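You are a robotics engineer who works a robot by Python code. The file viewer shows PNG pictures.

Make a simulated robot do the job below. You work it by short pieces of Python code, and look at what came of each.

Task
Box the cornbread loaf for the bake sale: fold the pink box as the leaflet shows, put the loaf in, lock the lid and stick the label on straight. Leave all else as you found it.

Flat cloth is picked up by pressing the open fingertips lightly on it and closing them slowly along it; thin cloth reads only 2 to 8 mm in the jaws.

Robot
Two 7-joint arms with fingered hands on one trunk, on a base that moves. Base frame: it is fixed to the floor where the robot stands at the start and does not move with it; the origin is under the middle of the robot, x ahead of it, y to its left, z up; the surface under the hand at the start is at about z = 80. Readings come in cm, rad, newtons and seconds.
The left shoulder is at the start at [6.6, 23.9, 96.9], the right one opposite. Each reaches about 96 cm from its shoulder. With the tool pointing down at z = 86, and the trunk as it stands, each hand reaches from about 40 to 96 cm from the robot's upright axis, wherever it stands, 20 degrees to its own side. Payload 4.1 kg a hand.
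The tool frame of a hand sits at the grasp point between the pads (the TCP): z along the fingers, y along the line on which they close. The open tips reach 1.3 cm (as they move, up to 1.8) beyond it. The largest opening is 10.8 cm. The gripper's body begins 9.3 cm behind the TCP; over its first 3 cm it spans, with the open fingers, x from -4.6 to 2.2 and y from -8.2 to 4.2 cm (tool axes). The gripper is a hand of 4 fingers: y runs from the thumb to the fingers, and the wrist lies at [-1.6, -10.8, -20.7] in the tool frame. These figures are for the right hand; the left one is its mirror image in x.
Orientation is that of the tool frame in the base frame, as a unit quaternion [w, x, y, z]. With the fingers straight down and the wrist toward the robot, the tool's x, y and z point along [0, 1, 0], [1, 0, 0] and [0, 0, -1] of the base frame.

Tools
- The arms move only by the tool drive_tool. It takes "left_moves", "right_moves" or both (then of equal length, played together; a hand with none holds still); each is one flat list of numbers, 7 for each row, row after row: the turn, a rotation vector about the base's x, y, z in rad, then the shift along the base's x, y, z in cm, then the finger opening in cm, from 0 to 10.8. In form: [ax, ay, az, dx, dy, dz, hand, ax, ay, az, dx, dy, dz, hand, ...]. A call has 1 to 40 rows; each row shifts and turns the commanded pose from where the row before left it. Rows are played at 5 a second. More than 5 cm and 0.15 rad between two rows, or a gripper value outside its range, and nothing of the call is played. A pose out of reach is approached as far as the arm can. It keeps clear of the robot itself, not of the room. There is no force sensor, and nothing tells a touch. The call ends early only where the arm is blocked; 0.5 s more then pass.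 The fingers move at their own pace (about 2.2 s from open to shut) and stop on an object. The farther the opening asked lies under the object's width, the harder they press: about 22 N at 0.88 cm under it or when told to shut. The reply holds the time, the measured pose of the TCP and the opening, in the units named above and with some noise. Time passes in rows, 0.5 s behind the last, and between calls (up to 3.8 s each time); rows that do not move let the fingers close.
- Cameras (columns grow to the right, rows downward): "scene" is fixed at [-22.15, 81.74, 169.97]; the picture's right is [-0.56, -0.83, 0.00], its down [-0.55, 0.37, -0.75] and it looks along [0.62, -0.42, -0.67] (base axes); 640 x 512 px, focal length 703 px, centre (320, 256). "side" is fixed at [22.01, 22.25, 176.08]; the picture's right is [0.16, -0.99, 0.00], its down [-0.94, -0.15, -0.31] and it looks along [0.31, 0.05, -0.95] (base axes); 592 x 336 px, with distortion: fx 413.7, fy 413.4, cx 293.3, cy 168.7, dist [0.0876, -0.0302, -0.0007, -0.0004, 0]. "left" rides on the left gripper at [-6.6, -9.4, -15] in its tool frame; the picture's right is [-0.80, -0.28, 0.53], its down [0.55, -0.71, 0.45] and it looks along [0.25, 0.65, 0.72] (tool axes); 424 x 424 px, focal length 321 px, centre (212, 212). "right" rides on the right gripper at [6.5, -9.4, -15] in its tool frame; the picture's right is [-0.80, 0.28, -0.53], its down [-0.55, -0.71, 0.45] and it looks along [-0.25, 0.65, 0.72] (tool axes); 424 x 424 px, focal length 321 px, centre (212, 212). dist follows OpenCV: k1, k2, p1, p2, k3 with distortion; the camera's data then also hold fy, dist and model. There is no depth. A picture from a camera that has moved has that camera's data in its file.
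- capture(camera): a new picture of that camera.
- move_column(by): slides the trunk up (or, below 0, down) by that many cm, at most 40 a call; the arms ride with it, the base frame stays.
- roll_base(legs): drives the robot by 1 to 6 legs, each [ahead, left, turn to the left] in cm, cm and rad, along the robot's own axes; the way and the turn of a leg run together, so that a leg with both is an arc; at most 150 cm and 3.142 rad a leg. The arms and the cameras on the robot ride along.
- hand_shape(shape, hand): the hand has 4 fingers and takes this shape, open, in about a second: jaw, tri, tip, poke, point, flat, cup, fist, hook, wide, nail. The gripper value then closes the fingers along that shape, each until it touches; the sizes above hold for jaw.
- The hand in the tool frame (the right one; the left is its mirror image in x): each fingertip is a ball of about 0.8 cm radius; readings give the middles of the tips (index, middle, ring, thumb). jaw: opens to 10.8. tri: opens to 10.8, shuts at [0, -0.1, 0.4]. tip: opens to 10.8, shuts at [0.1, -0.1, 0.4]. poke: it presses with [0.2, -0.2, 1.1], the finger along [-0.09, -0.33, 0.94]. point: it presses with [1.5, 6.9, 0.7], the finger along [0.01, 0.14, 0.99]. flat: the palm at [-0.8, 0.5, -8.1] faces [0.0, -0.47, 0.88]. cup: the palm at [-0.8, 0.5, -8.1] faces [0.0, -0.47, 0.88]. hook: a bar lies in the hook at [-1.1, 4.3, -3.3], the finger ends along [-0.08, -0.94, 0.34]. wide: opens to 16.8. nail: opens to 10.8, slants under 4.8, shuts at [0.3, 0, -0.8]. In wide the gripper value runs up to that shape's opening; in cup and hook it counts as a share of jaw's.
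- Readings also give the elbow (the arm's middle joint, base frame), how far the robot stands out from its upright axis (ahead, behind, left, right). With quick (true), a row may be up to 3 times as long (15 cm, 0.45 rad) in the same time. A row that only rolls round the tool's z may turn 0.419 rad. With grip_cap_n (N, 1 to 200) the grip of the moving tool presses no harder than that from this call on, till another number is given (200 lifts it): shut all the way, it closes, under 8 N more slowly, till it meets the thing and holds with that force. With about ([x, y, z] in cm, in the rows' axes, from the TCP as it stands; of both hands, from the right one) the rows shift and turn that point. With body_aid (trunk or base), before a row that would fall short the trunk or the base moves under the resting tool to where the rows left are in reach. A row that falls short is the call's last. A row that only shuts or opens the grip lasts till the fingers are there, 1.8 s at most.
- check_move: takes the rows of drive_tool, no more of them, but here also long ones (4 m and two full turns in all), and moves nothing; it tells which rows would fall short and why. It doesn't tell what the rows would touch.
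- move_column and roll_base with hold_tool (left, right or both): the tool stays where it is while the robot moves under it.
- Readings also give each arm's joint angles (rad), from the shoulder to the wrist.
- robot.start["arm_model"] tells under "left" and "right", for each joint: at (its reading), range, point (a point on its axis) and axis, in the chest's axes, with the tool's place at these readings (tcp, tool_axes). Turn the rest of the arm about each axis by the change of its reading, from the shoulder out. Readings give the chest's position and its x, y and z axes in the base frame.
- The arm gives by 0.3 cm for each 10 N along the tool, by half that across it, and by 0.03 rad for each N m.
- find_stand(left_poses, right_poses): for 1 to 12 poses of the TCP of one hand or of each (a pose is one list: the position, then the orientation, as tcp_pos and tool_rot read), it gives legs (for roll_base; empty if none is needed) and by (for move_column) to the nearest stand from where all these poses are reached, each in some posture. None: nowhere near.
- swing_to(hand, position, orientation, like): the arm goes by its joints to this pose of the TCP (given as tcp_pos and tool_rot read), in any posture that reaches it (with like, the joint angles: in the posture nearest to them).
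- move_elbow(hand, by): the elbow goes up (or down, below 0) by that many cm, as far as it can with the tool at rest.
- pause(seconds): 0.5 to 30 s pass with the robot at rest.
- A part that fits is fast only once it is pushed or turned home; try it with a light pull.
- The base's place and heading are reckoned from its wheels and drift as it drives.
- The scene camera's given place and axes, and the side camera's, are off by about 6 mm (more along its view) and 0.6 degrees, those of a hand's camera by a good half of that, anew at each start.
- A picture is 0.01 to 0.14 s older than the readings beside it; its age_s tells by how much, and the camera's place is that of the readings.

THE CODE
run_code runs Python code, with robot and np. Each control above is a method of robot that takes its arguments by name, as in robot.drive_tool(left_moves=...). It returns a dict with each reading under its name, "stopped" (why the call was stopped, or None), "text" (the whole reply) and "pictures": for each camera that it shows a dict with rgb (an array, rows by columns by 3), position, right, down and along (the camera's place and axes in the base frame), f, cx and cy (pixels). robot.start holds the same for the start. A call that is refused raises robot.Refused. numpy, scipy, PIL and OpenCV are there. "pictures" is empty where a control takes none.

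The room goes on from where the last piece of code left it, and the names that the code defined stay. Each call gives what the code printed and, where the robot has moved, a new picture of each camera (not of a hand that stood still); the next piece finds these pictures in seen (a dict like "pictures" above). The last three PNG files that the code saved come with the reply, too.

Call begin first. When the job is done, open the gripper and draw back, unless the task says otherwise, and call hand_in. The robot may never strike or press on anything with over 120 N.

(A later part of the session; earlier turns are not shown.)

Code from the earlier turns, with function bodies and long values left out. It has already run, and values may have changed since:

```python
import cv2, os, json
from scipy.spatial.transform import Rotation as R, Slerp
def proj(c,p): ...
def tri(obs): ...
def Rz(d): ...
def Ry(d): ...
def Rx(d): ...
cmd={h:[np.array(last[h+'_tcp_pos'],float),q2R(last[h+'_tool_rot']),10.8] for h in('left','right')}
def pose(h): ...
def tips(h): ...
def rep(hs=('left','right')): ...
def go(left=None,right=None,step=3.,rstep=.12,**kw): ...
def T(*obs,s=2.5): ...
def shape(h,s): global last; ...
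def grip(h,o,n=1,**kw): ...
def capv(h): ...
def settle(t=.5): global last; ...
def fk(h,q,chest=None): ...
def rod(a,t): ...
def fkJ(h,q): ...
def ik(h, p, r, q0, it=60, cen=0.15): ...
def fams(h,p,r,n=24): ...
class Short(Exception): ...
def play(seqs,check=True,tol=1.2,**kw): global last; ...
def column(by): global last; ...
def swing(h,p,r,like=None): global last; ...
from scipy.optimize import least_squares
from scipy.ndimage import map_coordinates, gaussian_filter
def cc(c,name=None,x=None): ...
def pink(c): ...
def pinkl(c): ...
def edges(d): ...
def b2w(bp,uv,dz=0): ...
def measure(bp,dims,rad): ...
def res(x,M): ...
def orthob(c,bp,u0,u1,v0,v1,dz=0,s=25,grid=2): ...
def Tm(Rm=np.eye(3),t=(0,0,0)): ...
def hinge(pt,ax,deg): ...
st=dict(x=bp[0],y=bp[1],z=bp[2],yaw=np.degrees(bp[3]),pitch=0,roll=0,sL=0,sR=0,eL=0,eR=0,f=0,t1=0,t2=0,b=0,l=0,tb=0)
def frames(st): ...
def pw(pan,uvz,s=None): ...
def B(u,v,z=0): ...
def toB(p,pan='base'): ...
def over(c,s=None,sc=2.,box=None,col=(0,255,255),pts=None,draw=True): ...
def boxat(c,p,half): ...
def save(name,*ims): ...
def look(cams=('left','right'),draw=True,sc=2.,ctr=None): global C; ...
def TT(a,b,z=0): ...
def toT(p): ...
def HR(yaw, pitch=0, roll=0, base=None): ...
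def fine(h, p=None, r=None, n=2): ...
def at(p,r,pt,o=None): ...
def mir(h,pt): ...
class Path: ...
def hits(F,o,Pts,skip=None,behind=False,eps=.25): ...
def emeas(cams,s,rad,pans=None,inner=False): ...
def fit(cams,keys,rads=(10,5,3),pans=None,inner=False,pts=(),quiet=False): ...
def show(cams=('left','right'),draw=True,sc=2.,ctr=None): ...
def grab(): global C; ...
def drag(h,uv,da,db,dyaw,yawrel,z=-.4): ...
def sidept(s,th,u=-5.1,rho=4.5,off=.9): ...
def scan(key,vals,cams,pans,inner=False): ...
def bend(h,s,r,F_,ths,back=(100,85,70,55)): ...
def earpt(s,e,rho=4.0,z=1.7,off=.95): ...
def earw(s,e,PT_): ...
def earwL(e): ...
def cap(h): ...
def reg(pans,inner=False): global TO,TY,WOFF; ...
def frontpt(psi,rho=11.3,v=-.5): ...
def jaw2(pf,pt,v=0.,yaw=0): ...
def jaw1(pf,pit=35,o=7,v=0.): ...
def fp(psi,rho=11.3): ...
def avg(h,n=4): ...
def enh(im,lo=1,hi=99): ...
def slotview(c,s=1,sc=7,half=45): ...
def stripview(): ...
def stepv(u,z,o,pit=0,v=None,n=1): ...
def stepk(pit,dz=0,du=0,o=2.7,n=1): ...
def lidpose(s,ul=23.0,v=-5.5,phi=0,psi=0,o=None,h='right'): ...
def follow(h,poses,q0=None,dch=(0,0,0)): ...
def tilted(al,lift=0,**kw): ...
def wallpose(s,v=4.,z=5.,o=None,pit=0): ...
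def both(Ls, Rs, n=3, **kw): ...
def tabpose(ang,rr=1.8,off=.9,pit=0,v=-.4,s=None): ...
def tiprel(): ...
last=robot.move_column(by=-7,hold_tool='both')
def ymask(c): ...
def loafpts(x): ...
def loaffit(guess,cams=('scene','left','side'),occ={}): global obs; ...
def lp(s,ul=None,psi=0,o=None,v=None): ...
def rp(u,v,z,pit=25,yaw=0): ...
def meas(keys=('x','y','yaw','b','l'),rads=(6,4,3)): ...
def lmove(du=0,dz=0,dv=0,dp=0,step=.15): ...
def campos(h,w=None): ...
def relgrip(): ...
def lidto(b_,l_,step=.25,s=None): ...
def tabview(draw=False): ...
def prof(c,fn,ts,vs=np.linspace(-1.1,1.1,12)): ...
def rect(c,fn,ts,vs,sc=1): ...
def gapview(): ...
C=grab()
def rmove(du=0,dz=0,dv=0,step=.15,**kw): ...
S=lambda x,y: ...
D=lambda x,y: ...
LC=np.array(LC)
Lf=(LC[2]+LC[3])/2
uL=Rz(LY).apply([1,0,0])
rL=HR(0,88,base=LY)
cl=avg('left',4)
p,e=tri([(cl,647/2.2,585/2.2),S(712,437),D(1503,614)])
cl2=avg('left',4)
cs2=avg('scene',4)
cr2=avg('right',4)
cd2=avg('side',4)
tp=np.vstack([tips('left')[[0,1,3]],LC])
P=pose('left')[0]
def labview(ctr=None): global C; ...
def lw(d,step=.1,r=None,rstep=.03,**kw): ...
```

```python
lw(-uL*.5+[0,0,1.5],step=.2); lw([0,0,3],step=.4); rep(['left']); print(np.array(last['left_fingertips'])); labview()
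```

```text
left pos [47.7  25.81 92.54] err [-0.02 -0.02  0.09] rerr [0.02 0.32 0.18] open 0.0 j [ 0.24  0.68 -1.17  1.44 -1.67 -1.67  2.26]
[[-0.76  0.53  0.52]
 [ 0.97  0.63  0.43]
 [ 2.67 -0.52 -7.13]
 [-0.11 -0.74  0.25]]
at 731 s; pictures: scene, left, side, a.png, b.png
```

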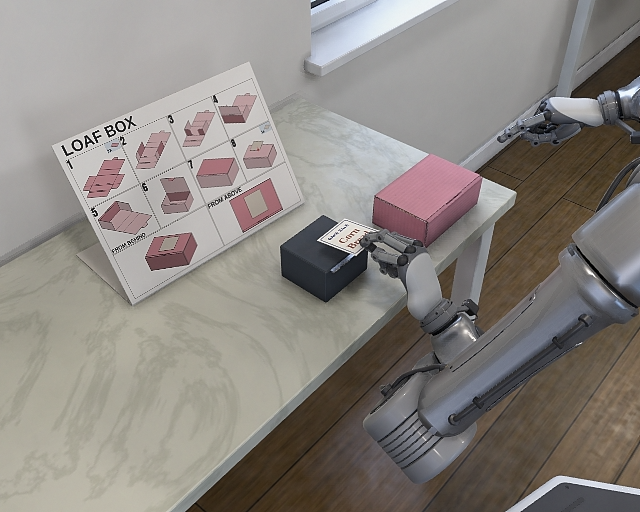

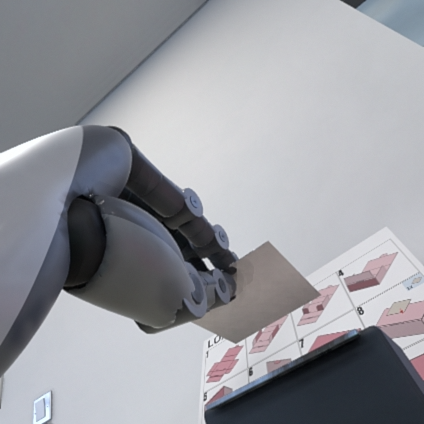

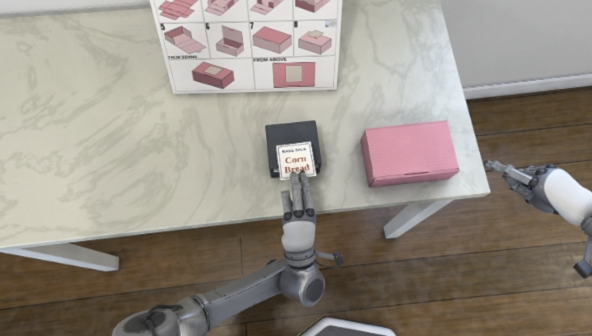

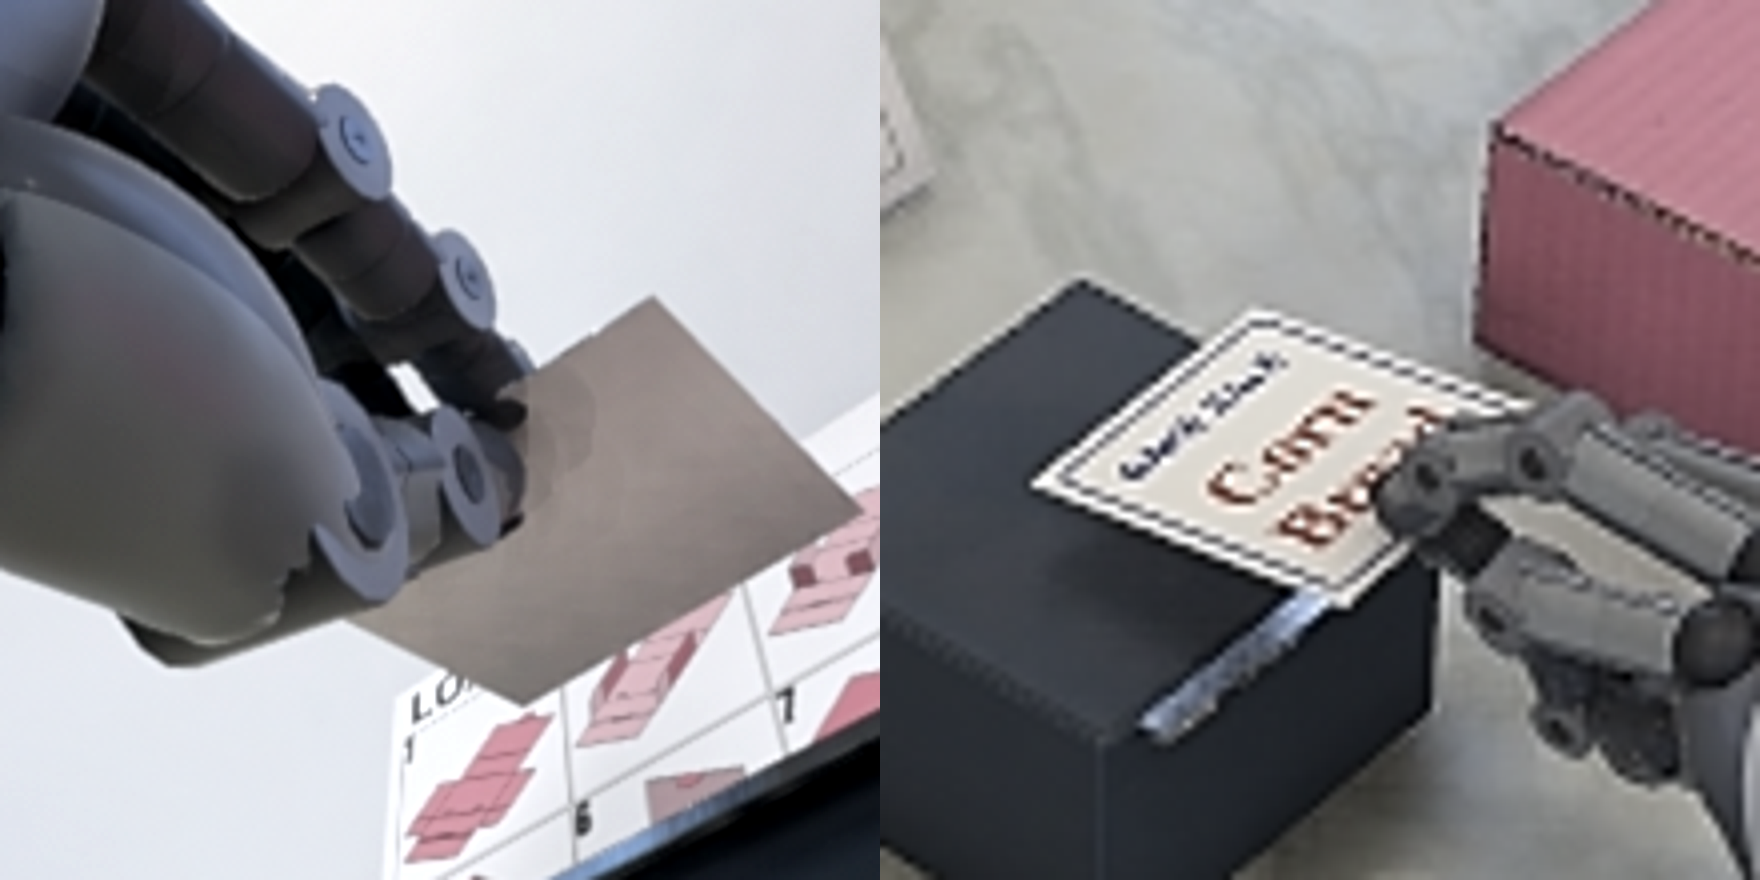

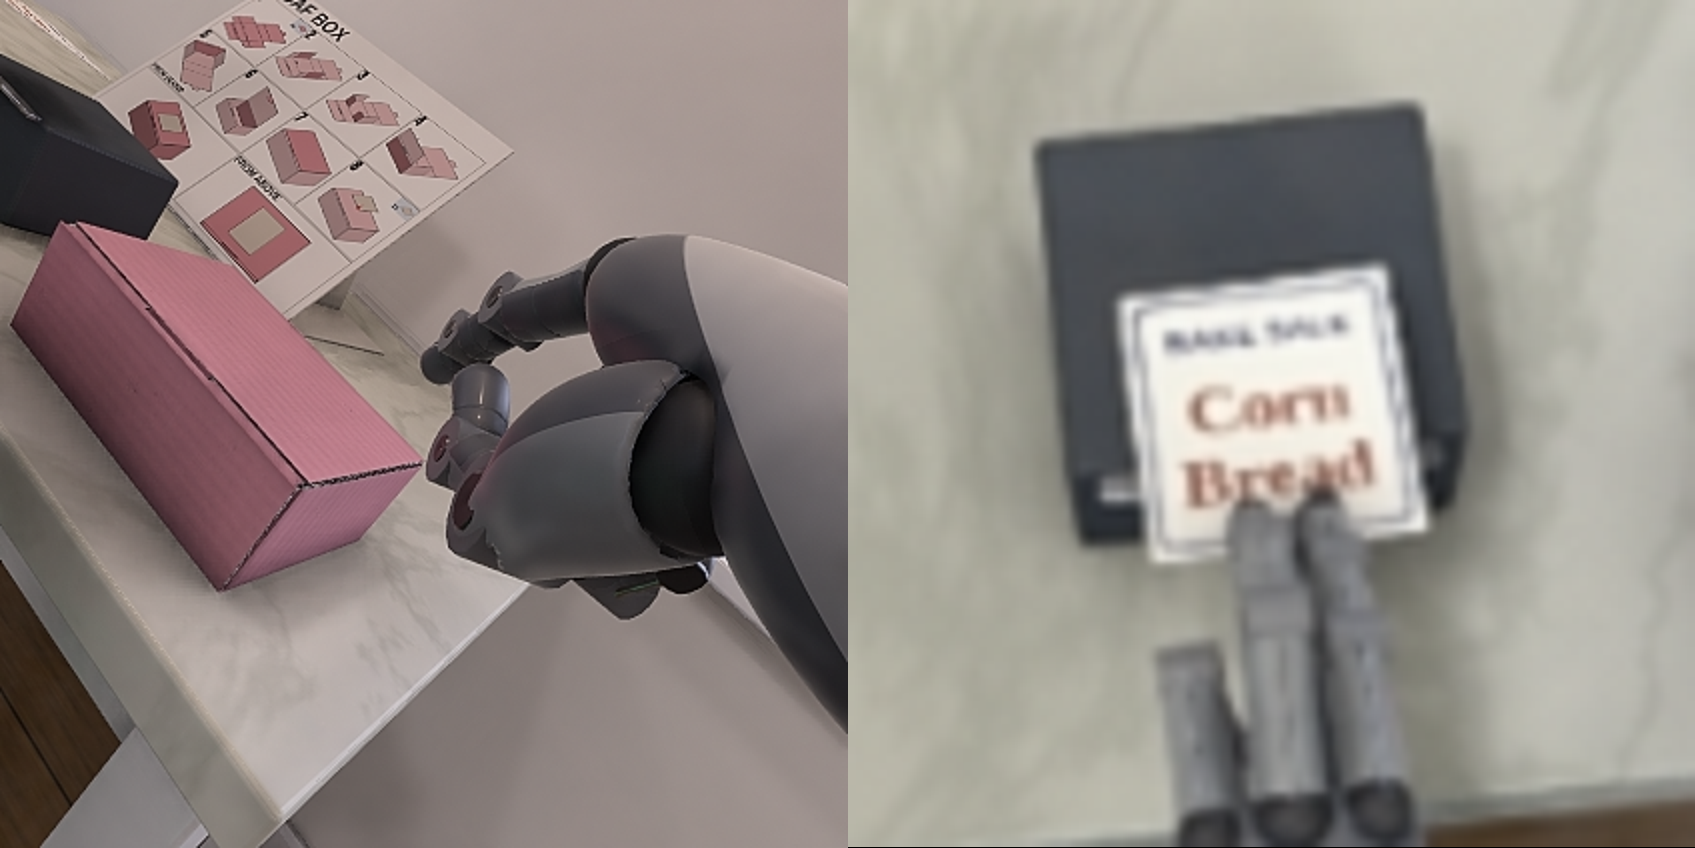

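```python
from scipy.ndimage import map_coordinates
LW,LD=7.7,8.4
lab=dict(p=None,r=None)
def lpts(p,r,uv): uv=np.atleast_2d(uv); return p+r.apply(np.c_[uv,np.zeros(len(uv))])
def lcorn(p=None,r=None):
    p=lab['p'] if p is None else p; r=lab['r'] if r is None else r
    return lpts(p,r,np.array([[1,1],[1,-1],[-1,-1],[-1,1]])*[LD/2,LW/2])
def lfit(cams,rads=(3,2,1.5),size=False,fixz=None,quiet=False,mask=None):
    global LW,LD
    for rad in rads:
        M=[]
        for ci,c in enumerate(cams):
            top=(c['position']-lab['p'])@lab['r'].apply([0,0,1])>0
            im=c['rgb'].astype(float)
            for (a,b) in (((1,1),(1,-1)),((1,-1),(-1,-1)),((-1,-1),(-1,1)),((-1,1),(1,1))):
                for t in np.linspace(.06,.94,23):
                    m=np.array(a)*(1-t)+np.array(b)*t
                    if mask and mask(ci,m): continue
                    e=(np.array(b)-np.array(a))*.01
                    q=proj(c,lpts(lab['p'],lab['r'],np.array([m,m+e,[0,0]])*[LD/2,LW/2]))
                    if not(6<q[0,0]<im.shape[1]-6 and 6<q[0,1]<im.shape[0]-6): continue
                    tg=q[1]-q[0]; tg/=np.linalg.norm(tg); n=np.array([-tg[1],tg[0]]); n*=np.sign(n@(q[0]-q[2]))
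                    ss=np.arange(-rad-1,rad+1.01,.1); P=q[0][None,None]+ss[:,None,None]*n+np.linspace(-1.5,1.5,5)[None,:,None]*tg
                    pr=np.stack([map_coordinates(im[...,k],[P[...,1]-.5,P[...,0]-.5],order=1).mean(1) for k in range(3)],-1)
                    pr=gaussian_filter(pr,(4,0)); g=np.gradient(pr,axis=0)*10
                    sc=-g.mean(1) if top else np.linalg.norm(g,axis=1)/1.73
                    if top: sc=np.where(np.roll(pr.mean(1),6)>120,sc,0)
                    i=10+int(np.argmax(sc[10:-10]))
                    if sc[i]<(8 if top else 6) or i in(10,len(sc)-11): continue
                    M.append((ci,m,q[0]+ss[i]*n,n))
        G={ci:[np.array([e[j] for e in M if e[0]==ci]) for j in(1,2,3)] for ci in set(e[0] for e in M)}
        def mk(x):
            p=lab['p']+x[:3]; r=R.from_rotvec(x[3:6]*.1)*lab['r']; return p,r,LD+(x[6] if size else 0),LW+(x[7] if size else 0)
        def f(x):
            p,r,d_,w_=mk(x); o=[x[:8]*.02,x[8:]*.5]
            if fixz is not None: o+= [np.array([(p[2]-fixz)*100]),r.apply([0,0,1])[:2]*1000]
            for ci,(m,q,n) in G.items(): o.append(((proj(cams[ci],lpts(p,r,m*[d_/2,w_/2]))-q)*n).sum(1)+x[8+ci])
            return np.concatenate(o)
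        s=least_squares(f,np.zeros(8+len(cams)),loss='cauchy',f_scale=.5)
        lab['p'],lab['r'],LD,LW=mk(s.x)
    if not quiet: print('lab n',{k:len(v[0]) for k,v in G.items()},'med %.2f'%np.median(abs(s.fun[12:])),'dil',s.x[8:],'size %.2f %.2f'%(LD,LW),'p',lab['p'],'ypr',lab['r'].as_euler('ZYX',degrees=True))
def lshow(name,cams,scs,hw,draw=True):
    out=[]
    for c,sc,h in zip(cams,scs,hw):
        bx=boxat(c,lab['p'],h); im=over(c,sc=sc,box=bx,draw=False)
        if draw:
            K=lcorn()
            for a,b in zip(K,np.roll(K,-1,0)):
                for q in (proj(c,a+(b-a)*np.linspace(0,1,15)[:,None])-bx[:2])*sc: cv2.circle(im,(int(q[0]*16-8),int(q[1]*16-8)),22,(0,255,0),-1,cv2.LINE_AA,4)
        out.append(im)
    save(name,*out)
P,Rr=pose('left')
lab['r']=Rz(17)*Ry(8); lab['p']=P+lab['r'].apply([3.4,0,0])
c=C['left']; bx=boxat(c,P,110); cs_=C['scene']; bs=boxat(cs_,P+uL*3,55)
obs=[(c,1,np.array(bx[:2])+np.array([862,513])/4),(c,2,np.array(bx[:2])+np.array([654,294])/4),(c,0,np.array(bx[:2])+np.array([525,708])/4),
     (cs_,0,np.array(bs[:2])+np.array([1030-880,487])/8),(cs_,1,np.array(bs[:2])+np.array([1250-880,303])/8),(cs_,3,np.array(bs[:2])+np.array([1348-880,610])/8)]
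def f0(x):
    K=lcorn(lab['p']+x[:3],R.from_rotvec(x[3:])*lab['r']); return np.concatenate([proj(c_,K[i])[0]-q for c_,i,q in obs])
s=least_squares(f0,np.zeros(6)); print(s.fun); lab['p']=lab['p']+s.x[:3]; lab['r']=R.from_rotvec(s.x[3:])*lab['r']
lfit([C['left'],C['scene'],C['side']],size=True)
lshow('a.png',[C['left'],C['scene'],C['side']],[3.3,7.5,10],[90,40,30])
print('in tool',Rr.inv().apply(lab['p']-P),(Rr.inv()*lab['r']).as_matrix())
```

```text
[ 1.54 -1.01  0.24 -0.11 -1.98  0.82 -0.3  -0.44  0.4   0.16 -1.55  0.13]
lab n {0: 73, 1: 66, 2: 79} med 0.20 dil [0.18 0.59 0.53] size 8.27 7.50 p [51.27 26.85 91.9 ] ypr [16.52  8.76 -0.25]
in tool [-0.03 -0.49  3.74] [[-0.    1.    0.01]
 [-0.11 -0.01  0.99]
 [ 0.99  0.    0.11]]
at 731 s; pictures: a.png
```

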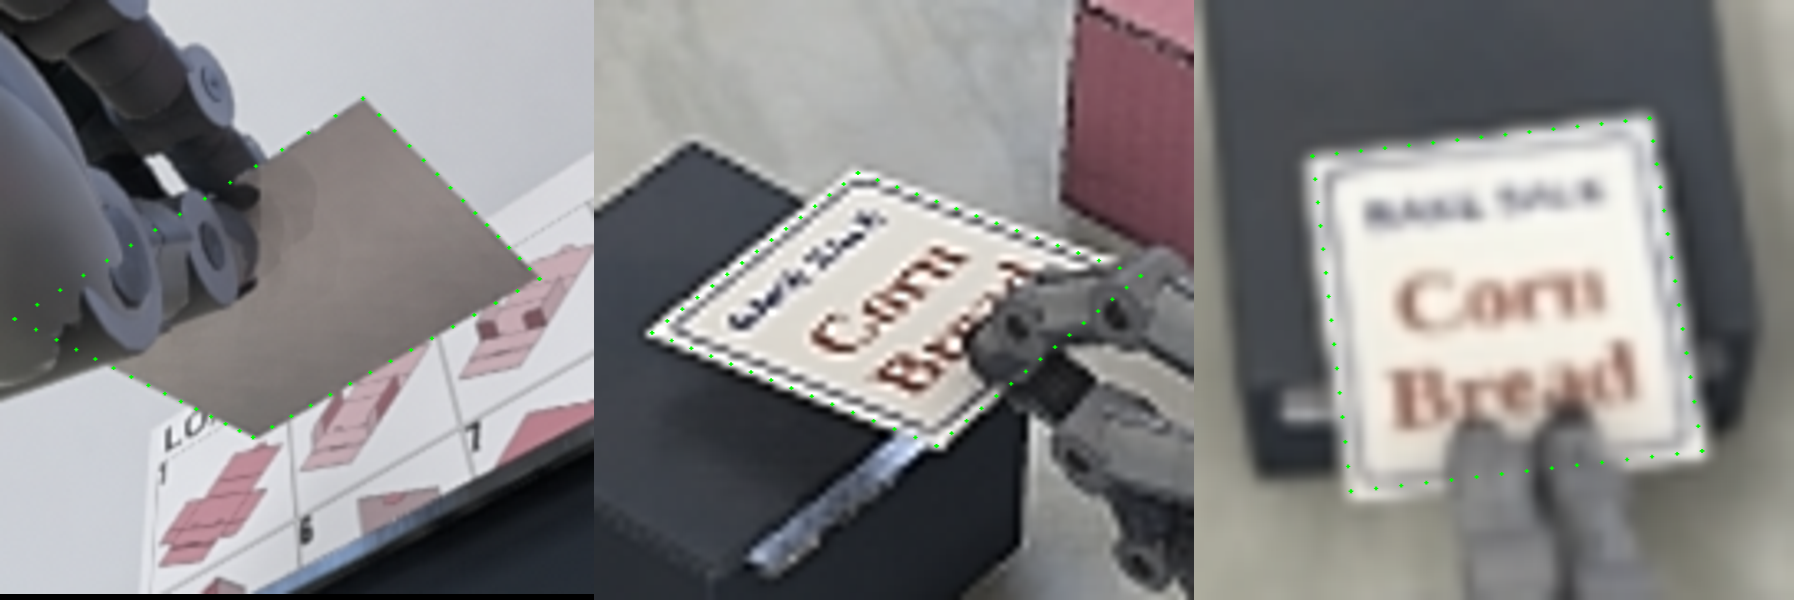

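```python
def inhand():
    global LP,LR
    P,Rr=pose('left'); LP=Rr.inv().apply(lab['p']-P); LR=Rr.inv()*lab['r']
inhand()
def labto(th,h=0,ue=4.5,v=0,dyaw=0,zl=6.85,roll=0):
    # hand pose for the label tilted th, far edge's middle at (ue,v), h above the lid
    r=Rz(st['yaw']+dyaw)*Ry(th)*Rx(roll); p=B(ue,v,zl+h)-r.apply([LD/2,0,0])
    rh=r*LR.inv(); return (p-rh.apply(LP),rh,0)
def labpred():
    P,Rr=pose('left'); lab['p']=P+Rr.apply(LP); lab['r']=Rr*LR
w=labto(22,2.5); print(w[0],toB(w[0]),np.degrees(np.arcsin(w[1].apply([0,1,0])[2])))
for yw in (60,70,80,90):
    o=follow('right',[rp(3.7,-6,12,30,yw/2),rp(3.7,0,11,30,yw),rp(3.7,0,8,30,yw)]); print(yw,[round(float(np.max(x[1])),2) for x in o],[round(float(x[2]),2) for x in o],o[2][0],o[2][3])
p,r,_=cmd['left']
go(left=[(p+[0,0,2],w[1],0),(np.array([52,10,95.]),w[1],0),w],step=1.,rstep=.04); rep(['left'])
C={k:avg(k,4) for k in('left','right','scene','side')}; labpred()
lfit([C['left'],C['scene'],C['side'],C['right']]); print(toB(lab['p']))
lshow('a.png',[C['left'],C['scene'],C['side']],[3.,5,6],[100,60,50]); lshow('b.png',[C['right']],[4],[110])
```

```text
[57.35  0.61 92.54] [-2.81  0.02 12.37] 74.4593514743611
60 [0.0, 0.0, 0.0] [0.81, 0.94, 0.87] [ 0.74  0.47 -0.71  1.18  1.87 -0.83 -1.23] [ 30.01 -36.02 106.27]
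70 [0.0, 0.0, 0.0] [0.85, 0.82, 0.75] [ 0.86  0.35 -0.6   0.84  1.92 -1.13 -1.48] [ 33.53 -30.89 108.53]
80 [0.0, 0.01, 0.06] [0.9, 0.26, 0.26] [ 1.07  0.16 -0.2   0.3   1.6  -1.46 -1.79] [ 37.84 -22.6  114.51]
90 [0.0, 0.14, 0.18] [0.98, 0.18, 0.18] [ 1.14  0.15 -0.25  0.21  1.59 -1.59 -1.88] [ 38.71 -21.18 116.63]
left pos [57.39  0.63 92.4 ] err [ 0.04  0.02 -0.14] rerr [ 0.38 -0.37  0.13] open 0.0 j [ 0.47  0.13 -1.16  1.12 -1.49 -1.51  1.97]
lab n {0: 67, 1: 61, 2: 78, 3: 82} med 0.24 dil [ 0.08 -0.56  0.66 -0.38] size 8.27 7.50 p [60.83  1.47 90.75] ypr [14.04 24.88 -2.81]
[ 0.78 -0.14 10.58]
at 738 s; pictures: scene, left, side, a.png, b.png
```

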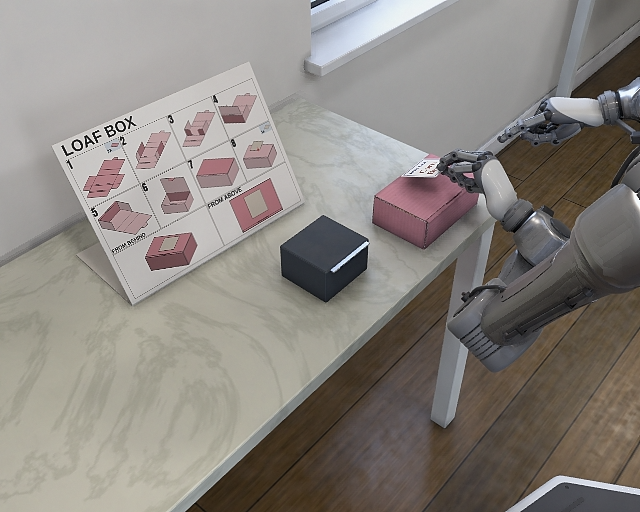

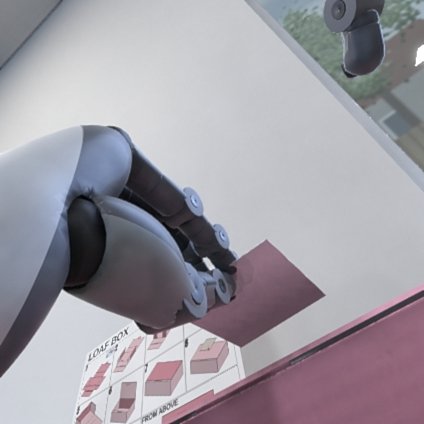

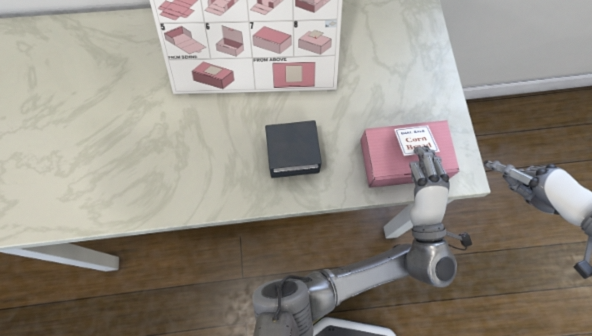

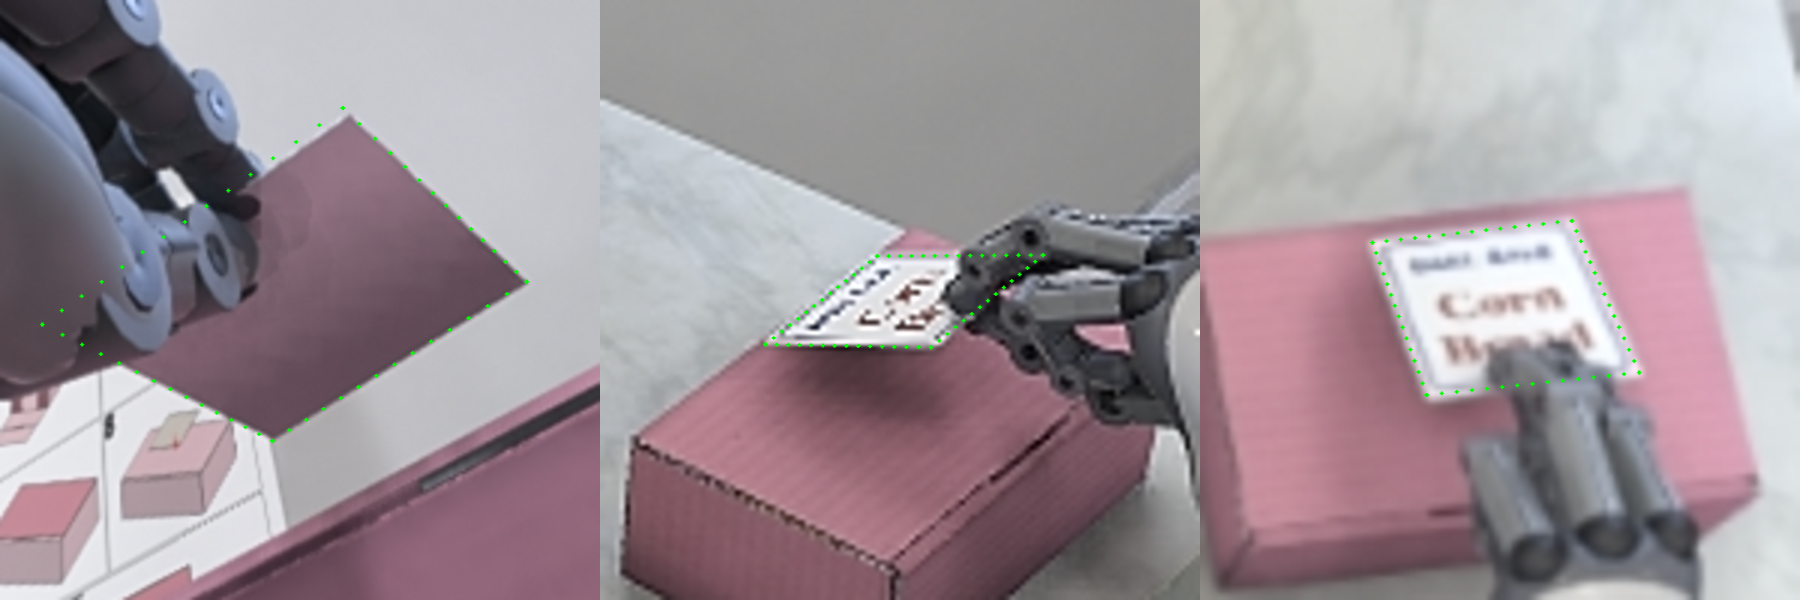

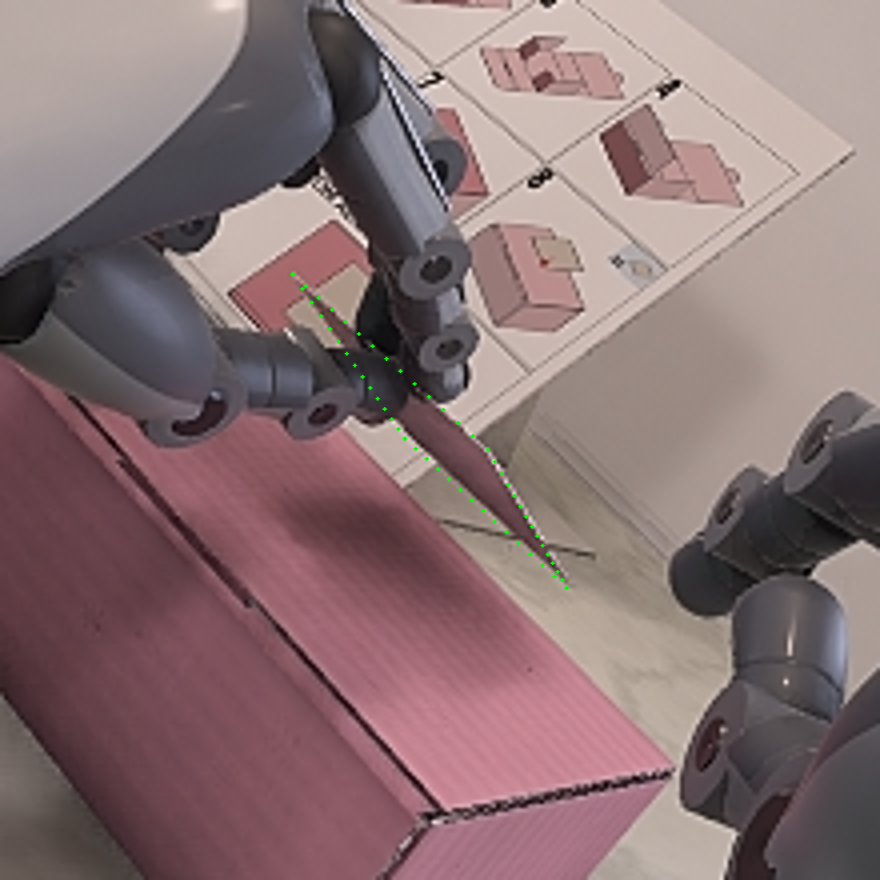

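```python
lw([0,0,-1.4],step=.4)
go(right=[rp(2,-10,13,30,40),rp(4.6,-4,12,30,68)],step=2,rstep=.1); rep()
print(np.array([toB(t) for t in tips('right')]))
C={k:avg(k,4) for k in('left','right','scene','side')}; 
fit([C['scene'],C['side'],C['right']],['x','y','yaw'],rads=(3,2))
lab['p']=lab['p']-[0,0,1.4]
lfit([C['left'],C['scene'],C['side'],C['right']],rads=(5,3,2,1.5)); print(np.array([toB(k) for k in lcorn()]))
lshow('a.png',[C['left'],C['scene'],C['side']],[3.,5,6],[100,60,50]); save('b.png',over(C['right'],sc=2.2,pts=lcorn()),over(C['left'],sc=2.2,pts=lcorn()))
```

```text
left pos [57.2   0.62 91.18] err [-0.15  0.01  0.04] rerr [ 0.42 -0.32  0.06] open 0.0 j [ 0.48  0.12 -1.19  1.08 -1.48 -1.54  2.01]
right pos [66.64 -7.34 88.67] err [ 0.19 -0.18  0.06] rerr [ 0.17 -0.28 -0.05] open 10.37 j [ 0.84  0.42 -0.51  0.96  1.86 -1.17 -1.38]
[[  4.61  -4.26  11.9 ]
 [  3.43 -14.1   13.44]
 [  4.65 -15.21  13.88]
 [  3.38  -8.55  12.83]]
fit n 395 med 0.62 {'x': 60.2, 'y': 1.41, 'yaw': 16.37} table [10.56 18.36]
lab n {0: 76, 1: 52, 2: 78, 3: 18} med 0.24 dil [ 0.06  0.67  0.17 -0.98] size 8.27 7.50 p [60.75  1.48 89.45] ypr [15.81 24.45 -2.6 ]
[[ 4.28  3.62  7.41]
 [ 4.35 -3.87  7.72]
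 [-3.18 -3.8  11.14]
 [-3.25  3.69 10.83]]
at 743 s; pictures: scene, right, left, side, a.png, b.png
```

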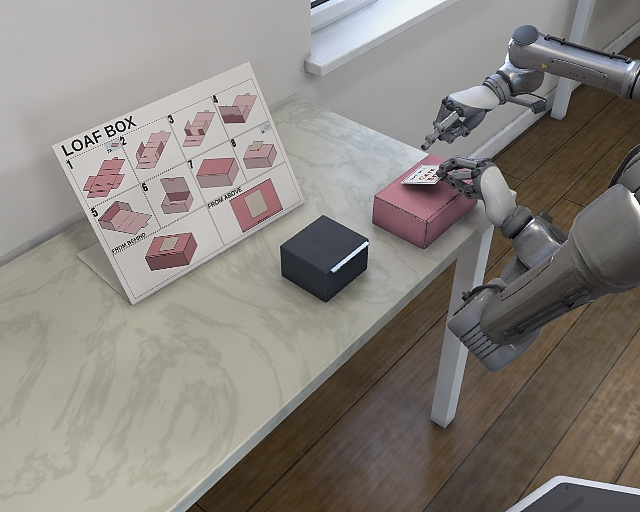

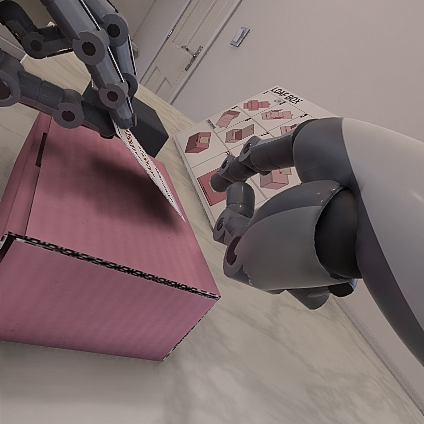

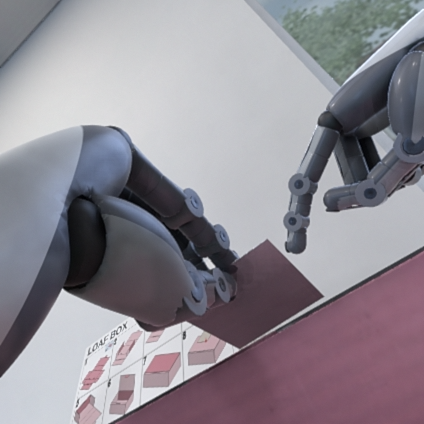

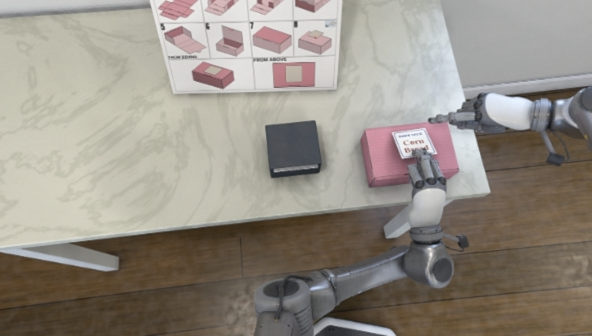

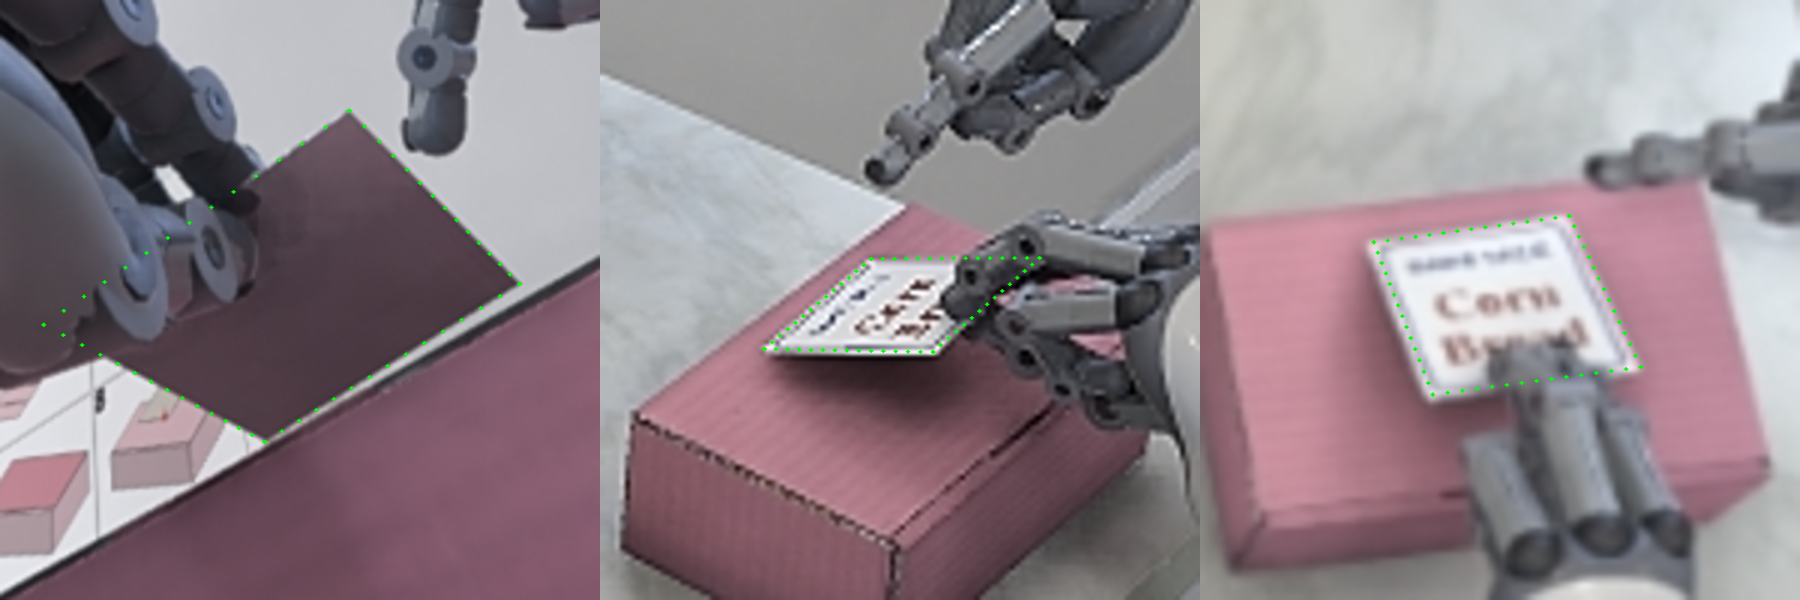

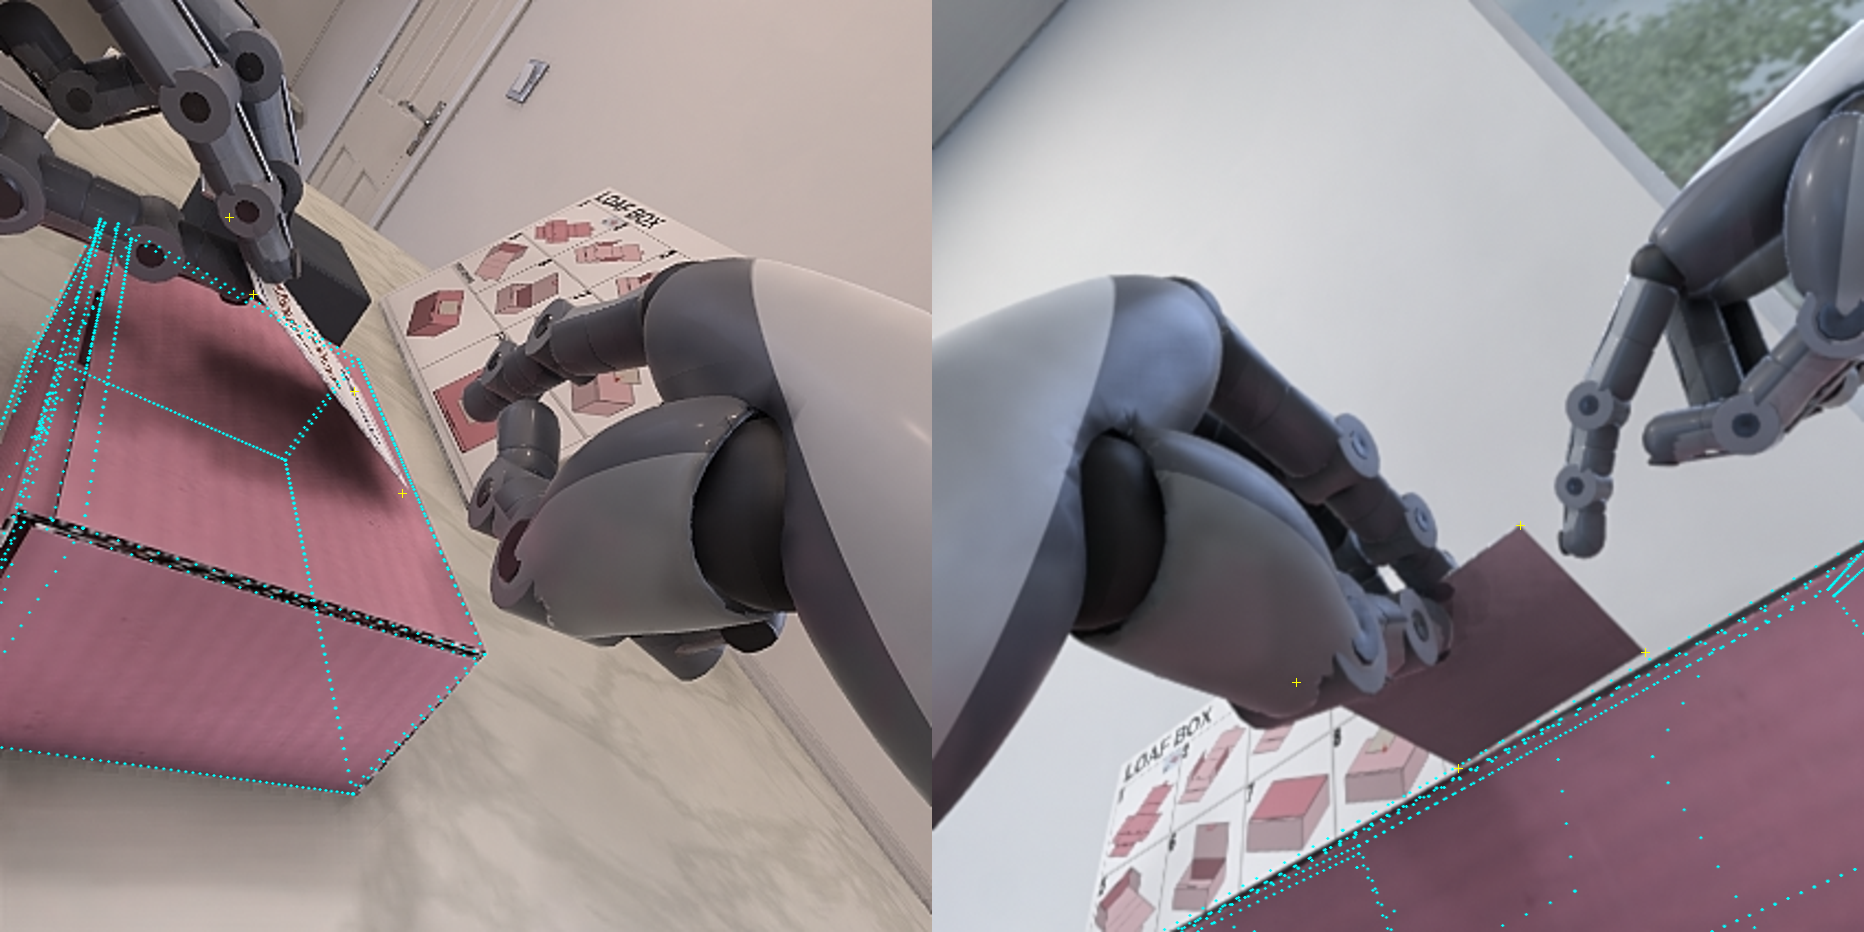

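```python
def align(c,rads=(4,2.5),quiet=True):
    c=dict(c); ctr=B(0,0,5)
    def mk(c0,x):
        c2=dict(c0); r=R.from_rotvec(x[3:]*.01); c2['position']=ctr+r.apply(c0['position']-ctr)+x[:3]
        for k in('right','down','along'): c2[k]=r.apply(c0[k])
        return c2
    c0=c; x=np.zeros(6)
    for rad in rads:
        M=emeas([c],st,rad)
        if len(M)<10: return c
        P=np.array([pw(n,m) for _,n,m,p,nn in M]).reshape(-1,3); q=np.array([m[3] for m in M]); N=np.array([m[4] for m in M])
        s=least_squares(lambda y:np.r_[((proj(mk(c0,y[:6]),P)-q)*N).sum(1)+y[6],y[:3]*4,y[3:6]*3,y[6]*2],np.r_[x,0],loss='cauchy',f_scale=.7); x=s.x[:6]; c=mk(c0,x)
    if not quiet: print('align n',len(M),'x',s.x,'med %.2f'%np.median(abs(s.fun)))
    return c
def topview(c,z=6.8,s=40):
    us=np.arange(8.5,-8.5,-1/s); vs=np.arange(11,-11,-1/s)
    im=np.ascontiguousarray(rect(c,lambda T,V:(T,V,T*0+z),us,vs))
    for u in range(-8,9):
        y=int((8.5-u)*s); cv2.line(im,(0,y),(10,y),(0,0,255),1); cv2.putText(im,str(u),(12,y+4),0,.4,(0,0,255),1)
    for v in range(-10,11):
        x=int((11-v)*s); cv2.line(im,(x,0),(x,10),(0,0,255),1); cv2.putText(im,str(v),(x-6,22),0,.4,(0,0,255),1)
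    return im
A={k:align(C[k],quiet=False) for k in C}
for sub in (['left'],['scene','side'],['left','scene','side','right']):
    keep=dict(lab); lfit([A[k] for k in sub],rads=(4,3,2,1.5)); print(sub,np.array([toB(k) for k in lcorn()]).ravel())
save('a.png',topview(A['side']),topview(A['scene'])); save('b.png',topview(A['right']))
```

```text
align n 125 x [-0.2  -0.06  0.02 -0.28  0.01 -0.02 -0.13] med 0.18
align n 133 x [ 0.08 -0.02  0.09  0.04  0.04  0.74 -0.05] med 0.14
align n 162 x [ 0.2  -0.08 -0.03 -0.08  0.05  0.31 -0.12] med 0.19
lab n {0: 76} med 0.02 dil [-0.14] size 8.27 7.50 p [60.66  1.41 89.42] ypr [15.66 24.35 -2.52]
['left'] [ 4.19  3.57  7.4   4.23 -3.92  7.7  -3.3  -3.83 11.11 -3.35  3.66 10.81]
lab n {0: 64, 1: 80} med 0.09 dil [-0.43  0.49] size 8.27 7.50 p [60.84  1.5  89.33] ypr [15.91 24.81 -3.98]
['scene', 'side'] [ 4.32  3.62  7.18  4.48 -3.87  7.66 -3.03 -3.81 11.13 -3.19  3.68 10.65]
lab n {0: 72, 1: 61, 2: 80, 3: 51} med 0.28 dil [-0.61 -0.43  0.38  0.45] size 8.27 7.50 p [60.81  1.47 89.42] ypr [15.73 24.19 -4.51]
['left', 'scene', 'side', 'right'] [ 4.3   3.58  7.29  4.46 -3.9   7.83 -3.09 -3.81 11.22 -3.25  3.66 10.68]
at 743 s; pictures: a.png, b.png
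```

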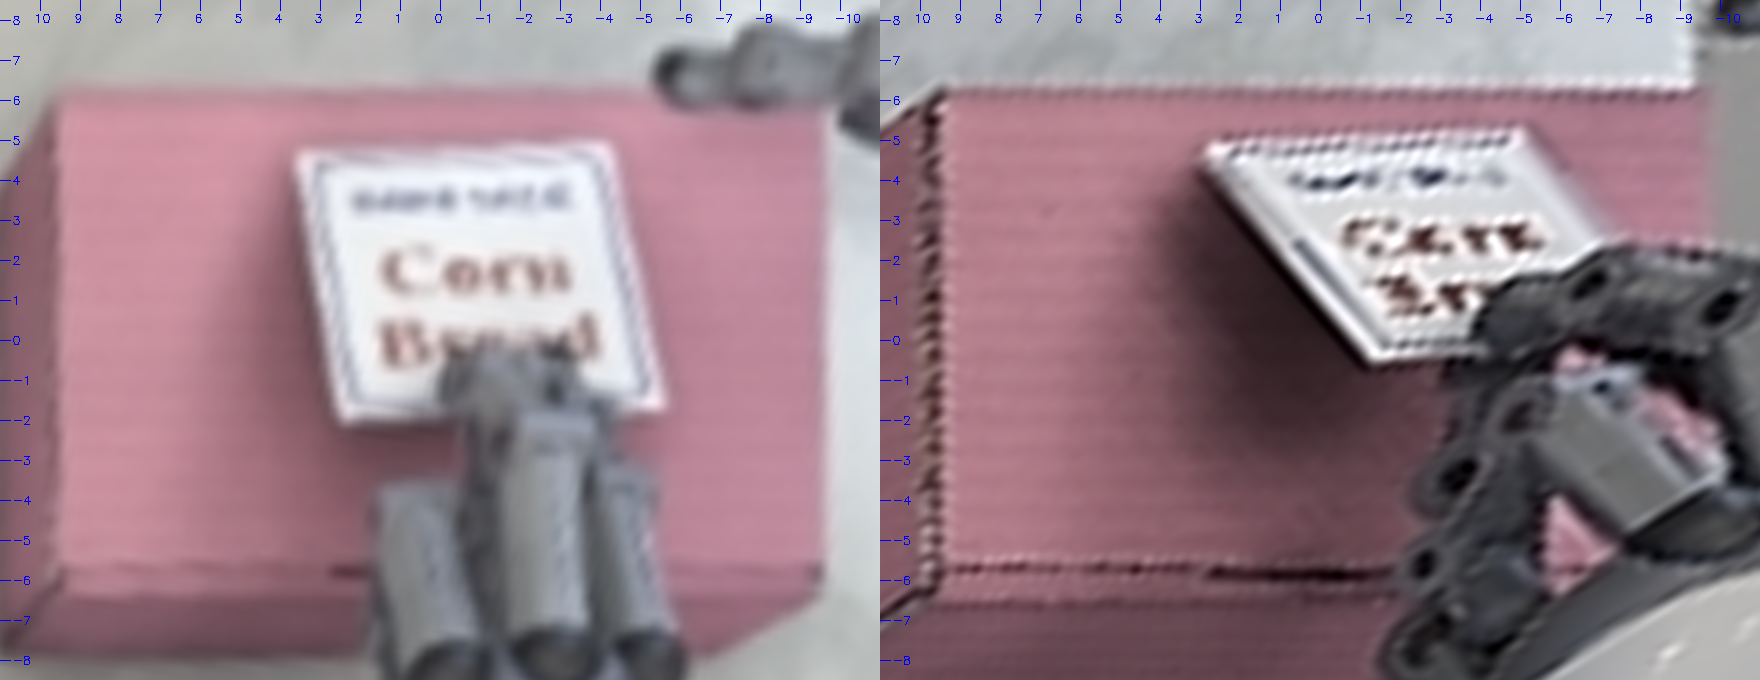

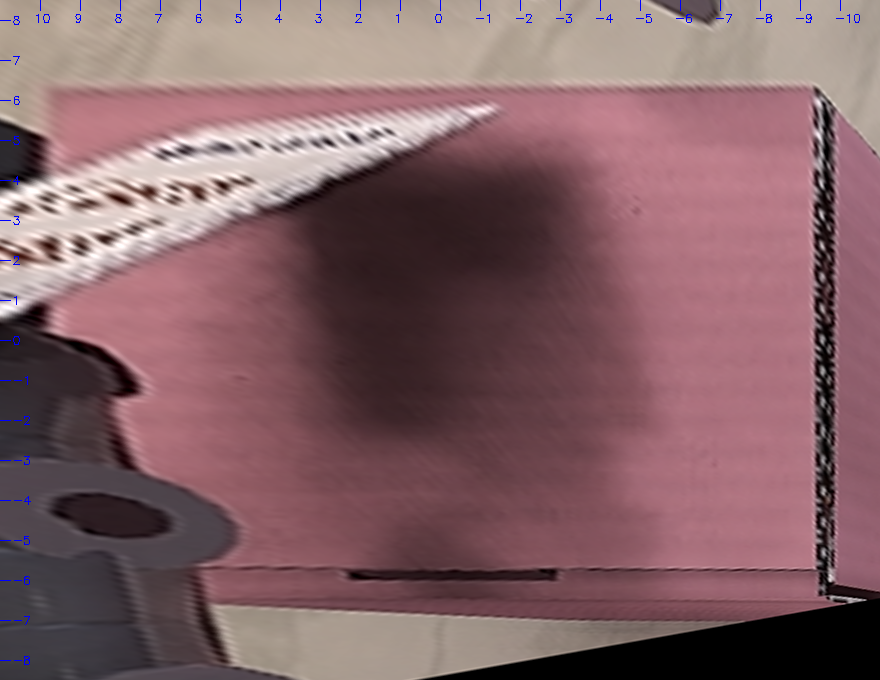

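```python
lab['r']=Rz(15.8)*Ry(24.5)*Rx(-3.4); lab['p']=np.array([60.77,1.46,89.39])
# in-hand pose against the commanded pose, so that steady offsets cancel
def inhand_cmd():
    global LP,LR
    P,Rr=cmd['left'][:2]; LP=Rr.inv().apply(lab['p']-P); LR=Rr.inv()*lab['r']
inhand_cmd()
go(left=[labto(21,.35,ue=4.44,zl=6.8)],step=.15,rstep=.015); rep(['left'])
def lmeas(pred=True):
    global C,A
    C={k:avg(k,5) for k in('left','right','scene','side')}; A={k:align(C[k]) for k in C}
    if pred: P,Rr=cmd['left'][:2]; lab['p']=P+Rr.apply(LP); lab['r']=Rr*LR
    for sub in (['left'],['scene','side']):
        lfit([A[k] for k in sub],rads=(5,3,2,1.5)); print(sub,np.array([toB(k) for k in lcorn()]).ravel())
lmeas()
save('a.png',topview(A['side']),topview(A['scene'])); save('b.png',over(C['right'],sc=2.2,draw=False),over(C['left'],sc=2.2,draw=False))
```

```text
left pos [57.18  0.67 90.28] err [-0.08  0.02 -0.06] rerr [0.15 0.02 0.12] open 0.0 j [ 0.49  0.12 -1.21  1.01 -1.52 -1.55  2.03]
lab n {0: 38} med 0.08 dil [-0.] size 8.27 7.50 p [60.71  1.57 88.92] ypr [15.47 20.57  0.14]
['left'] [ 4.47  3.7   7.3   4.35 -3.8   7.29 -3.39 -3.68 10.19 -3.27  3.82 10.21]
lab n {0: 66, 1: 79} med 0.13 dil [0.38 0.54] size 8.27 7.50 p [60.8   1.59 88.98] ypr [15.77 21.28  0.33]
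['scene', 'side'] [ 4.53  3.72  7.33  4.44 -3.78  7.29 -3.27 -3.7  10.29 -3.17  3.8  10.33]
at 745 s; pictures: scene, left, side, a.png, b.png
```

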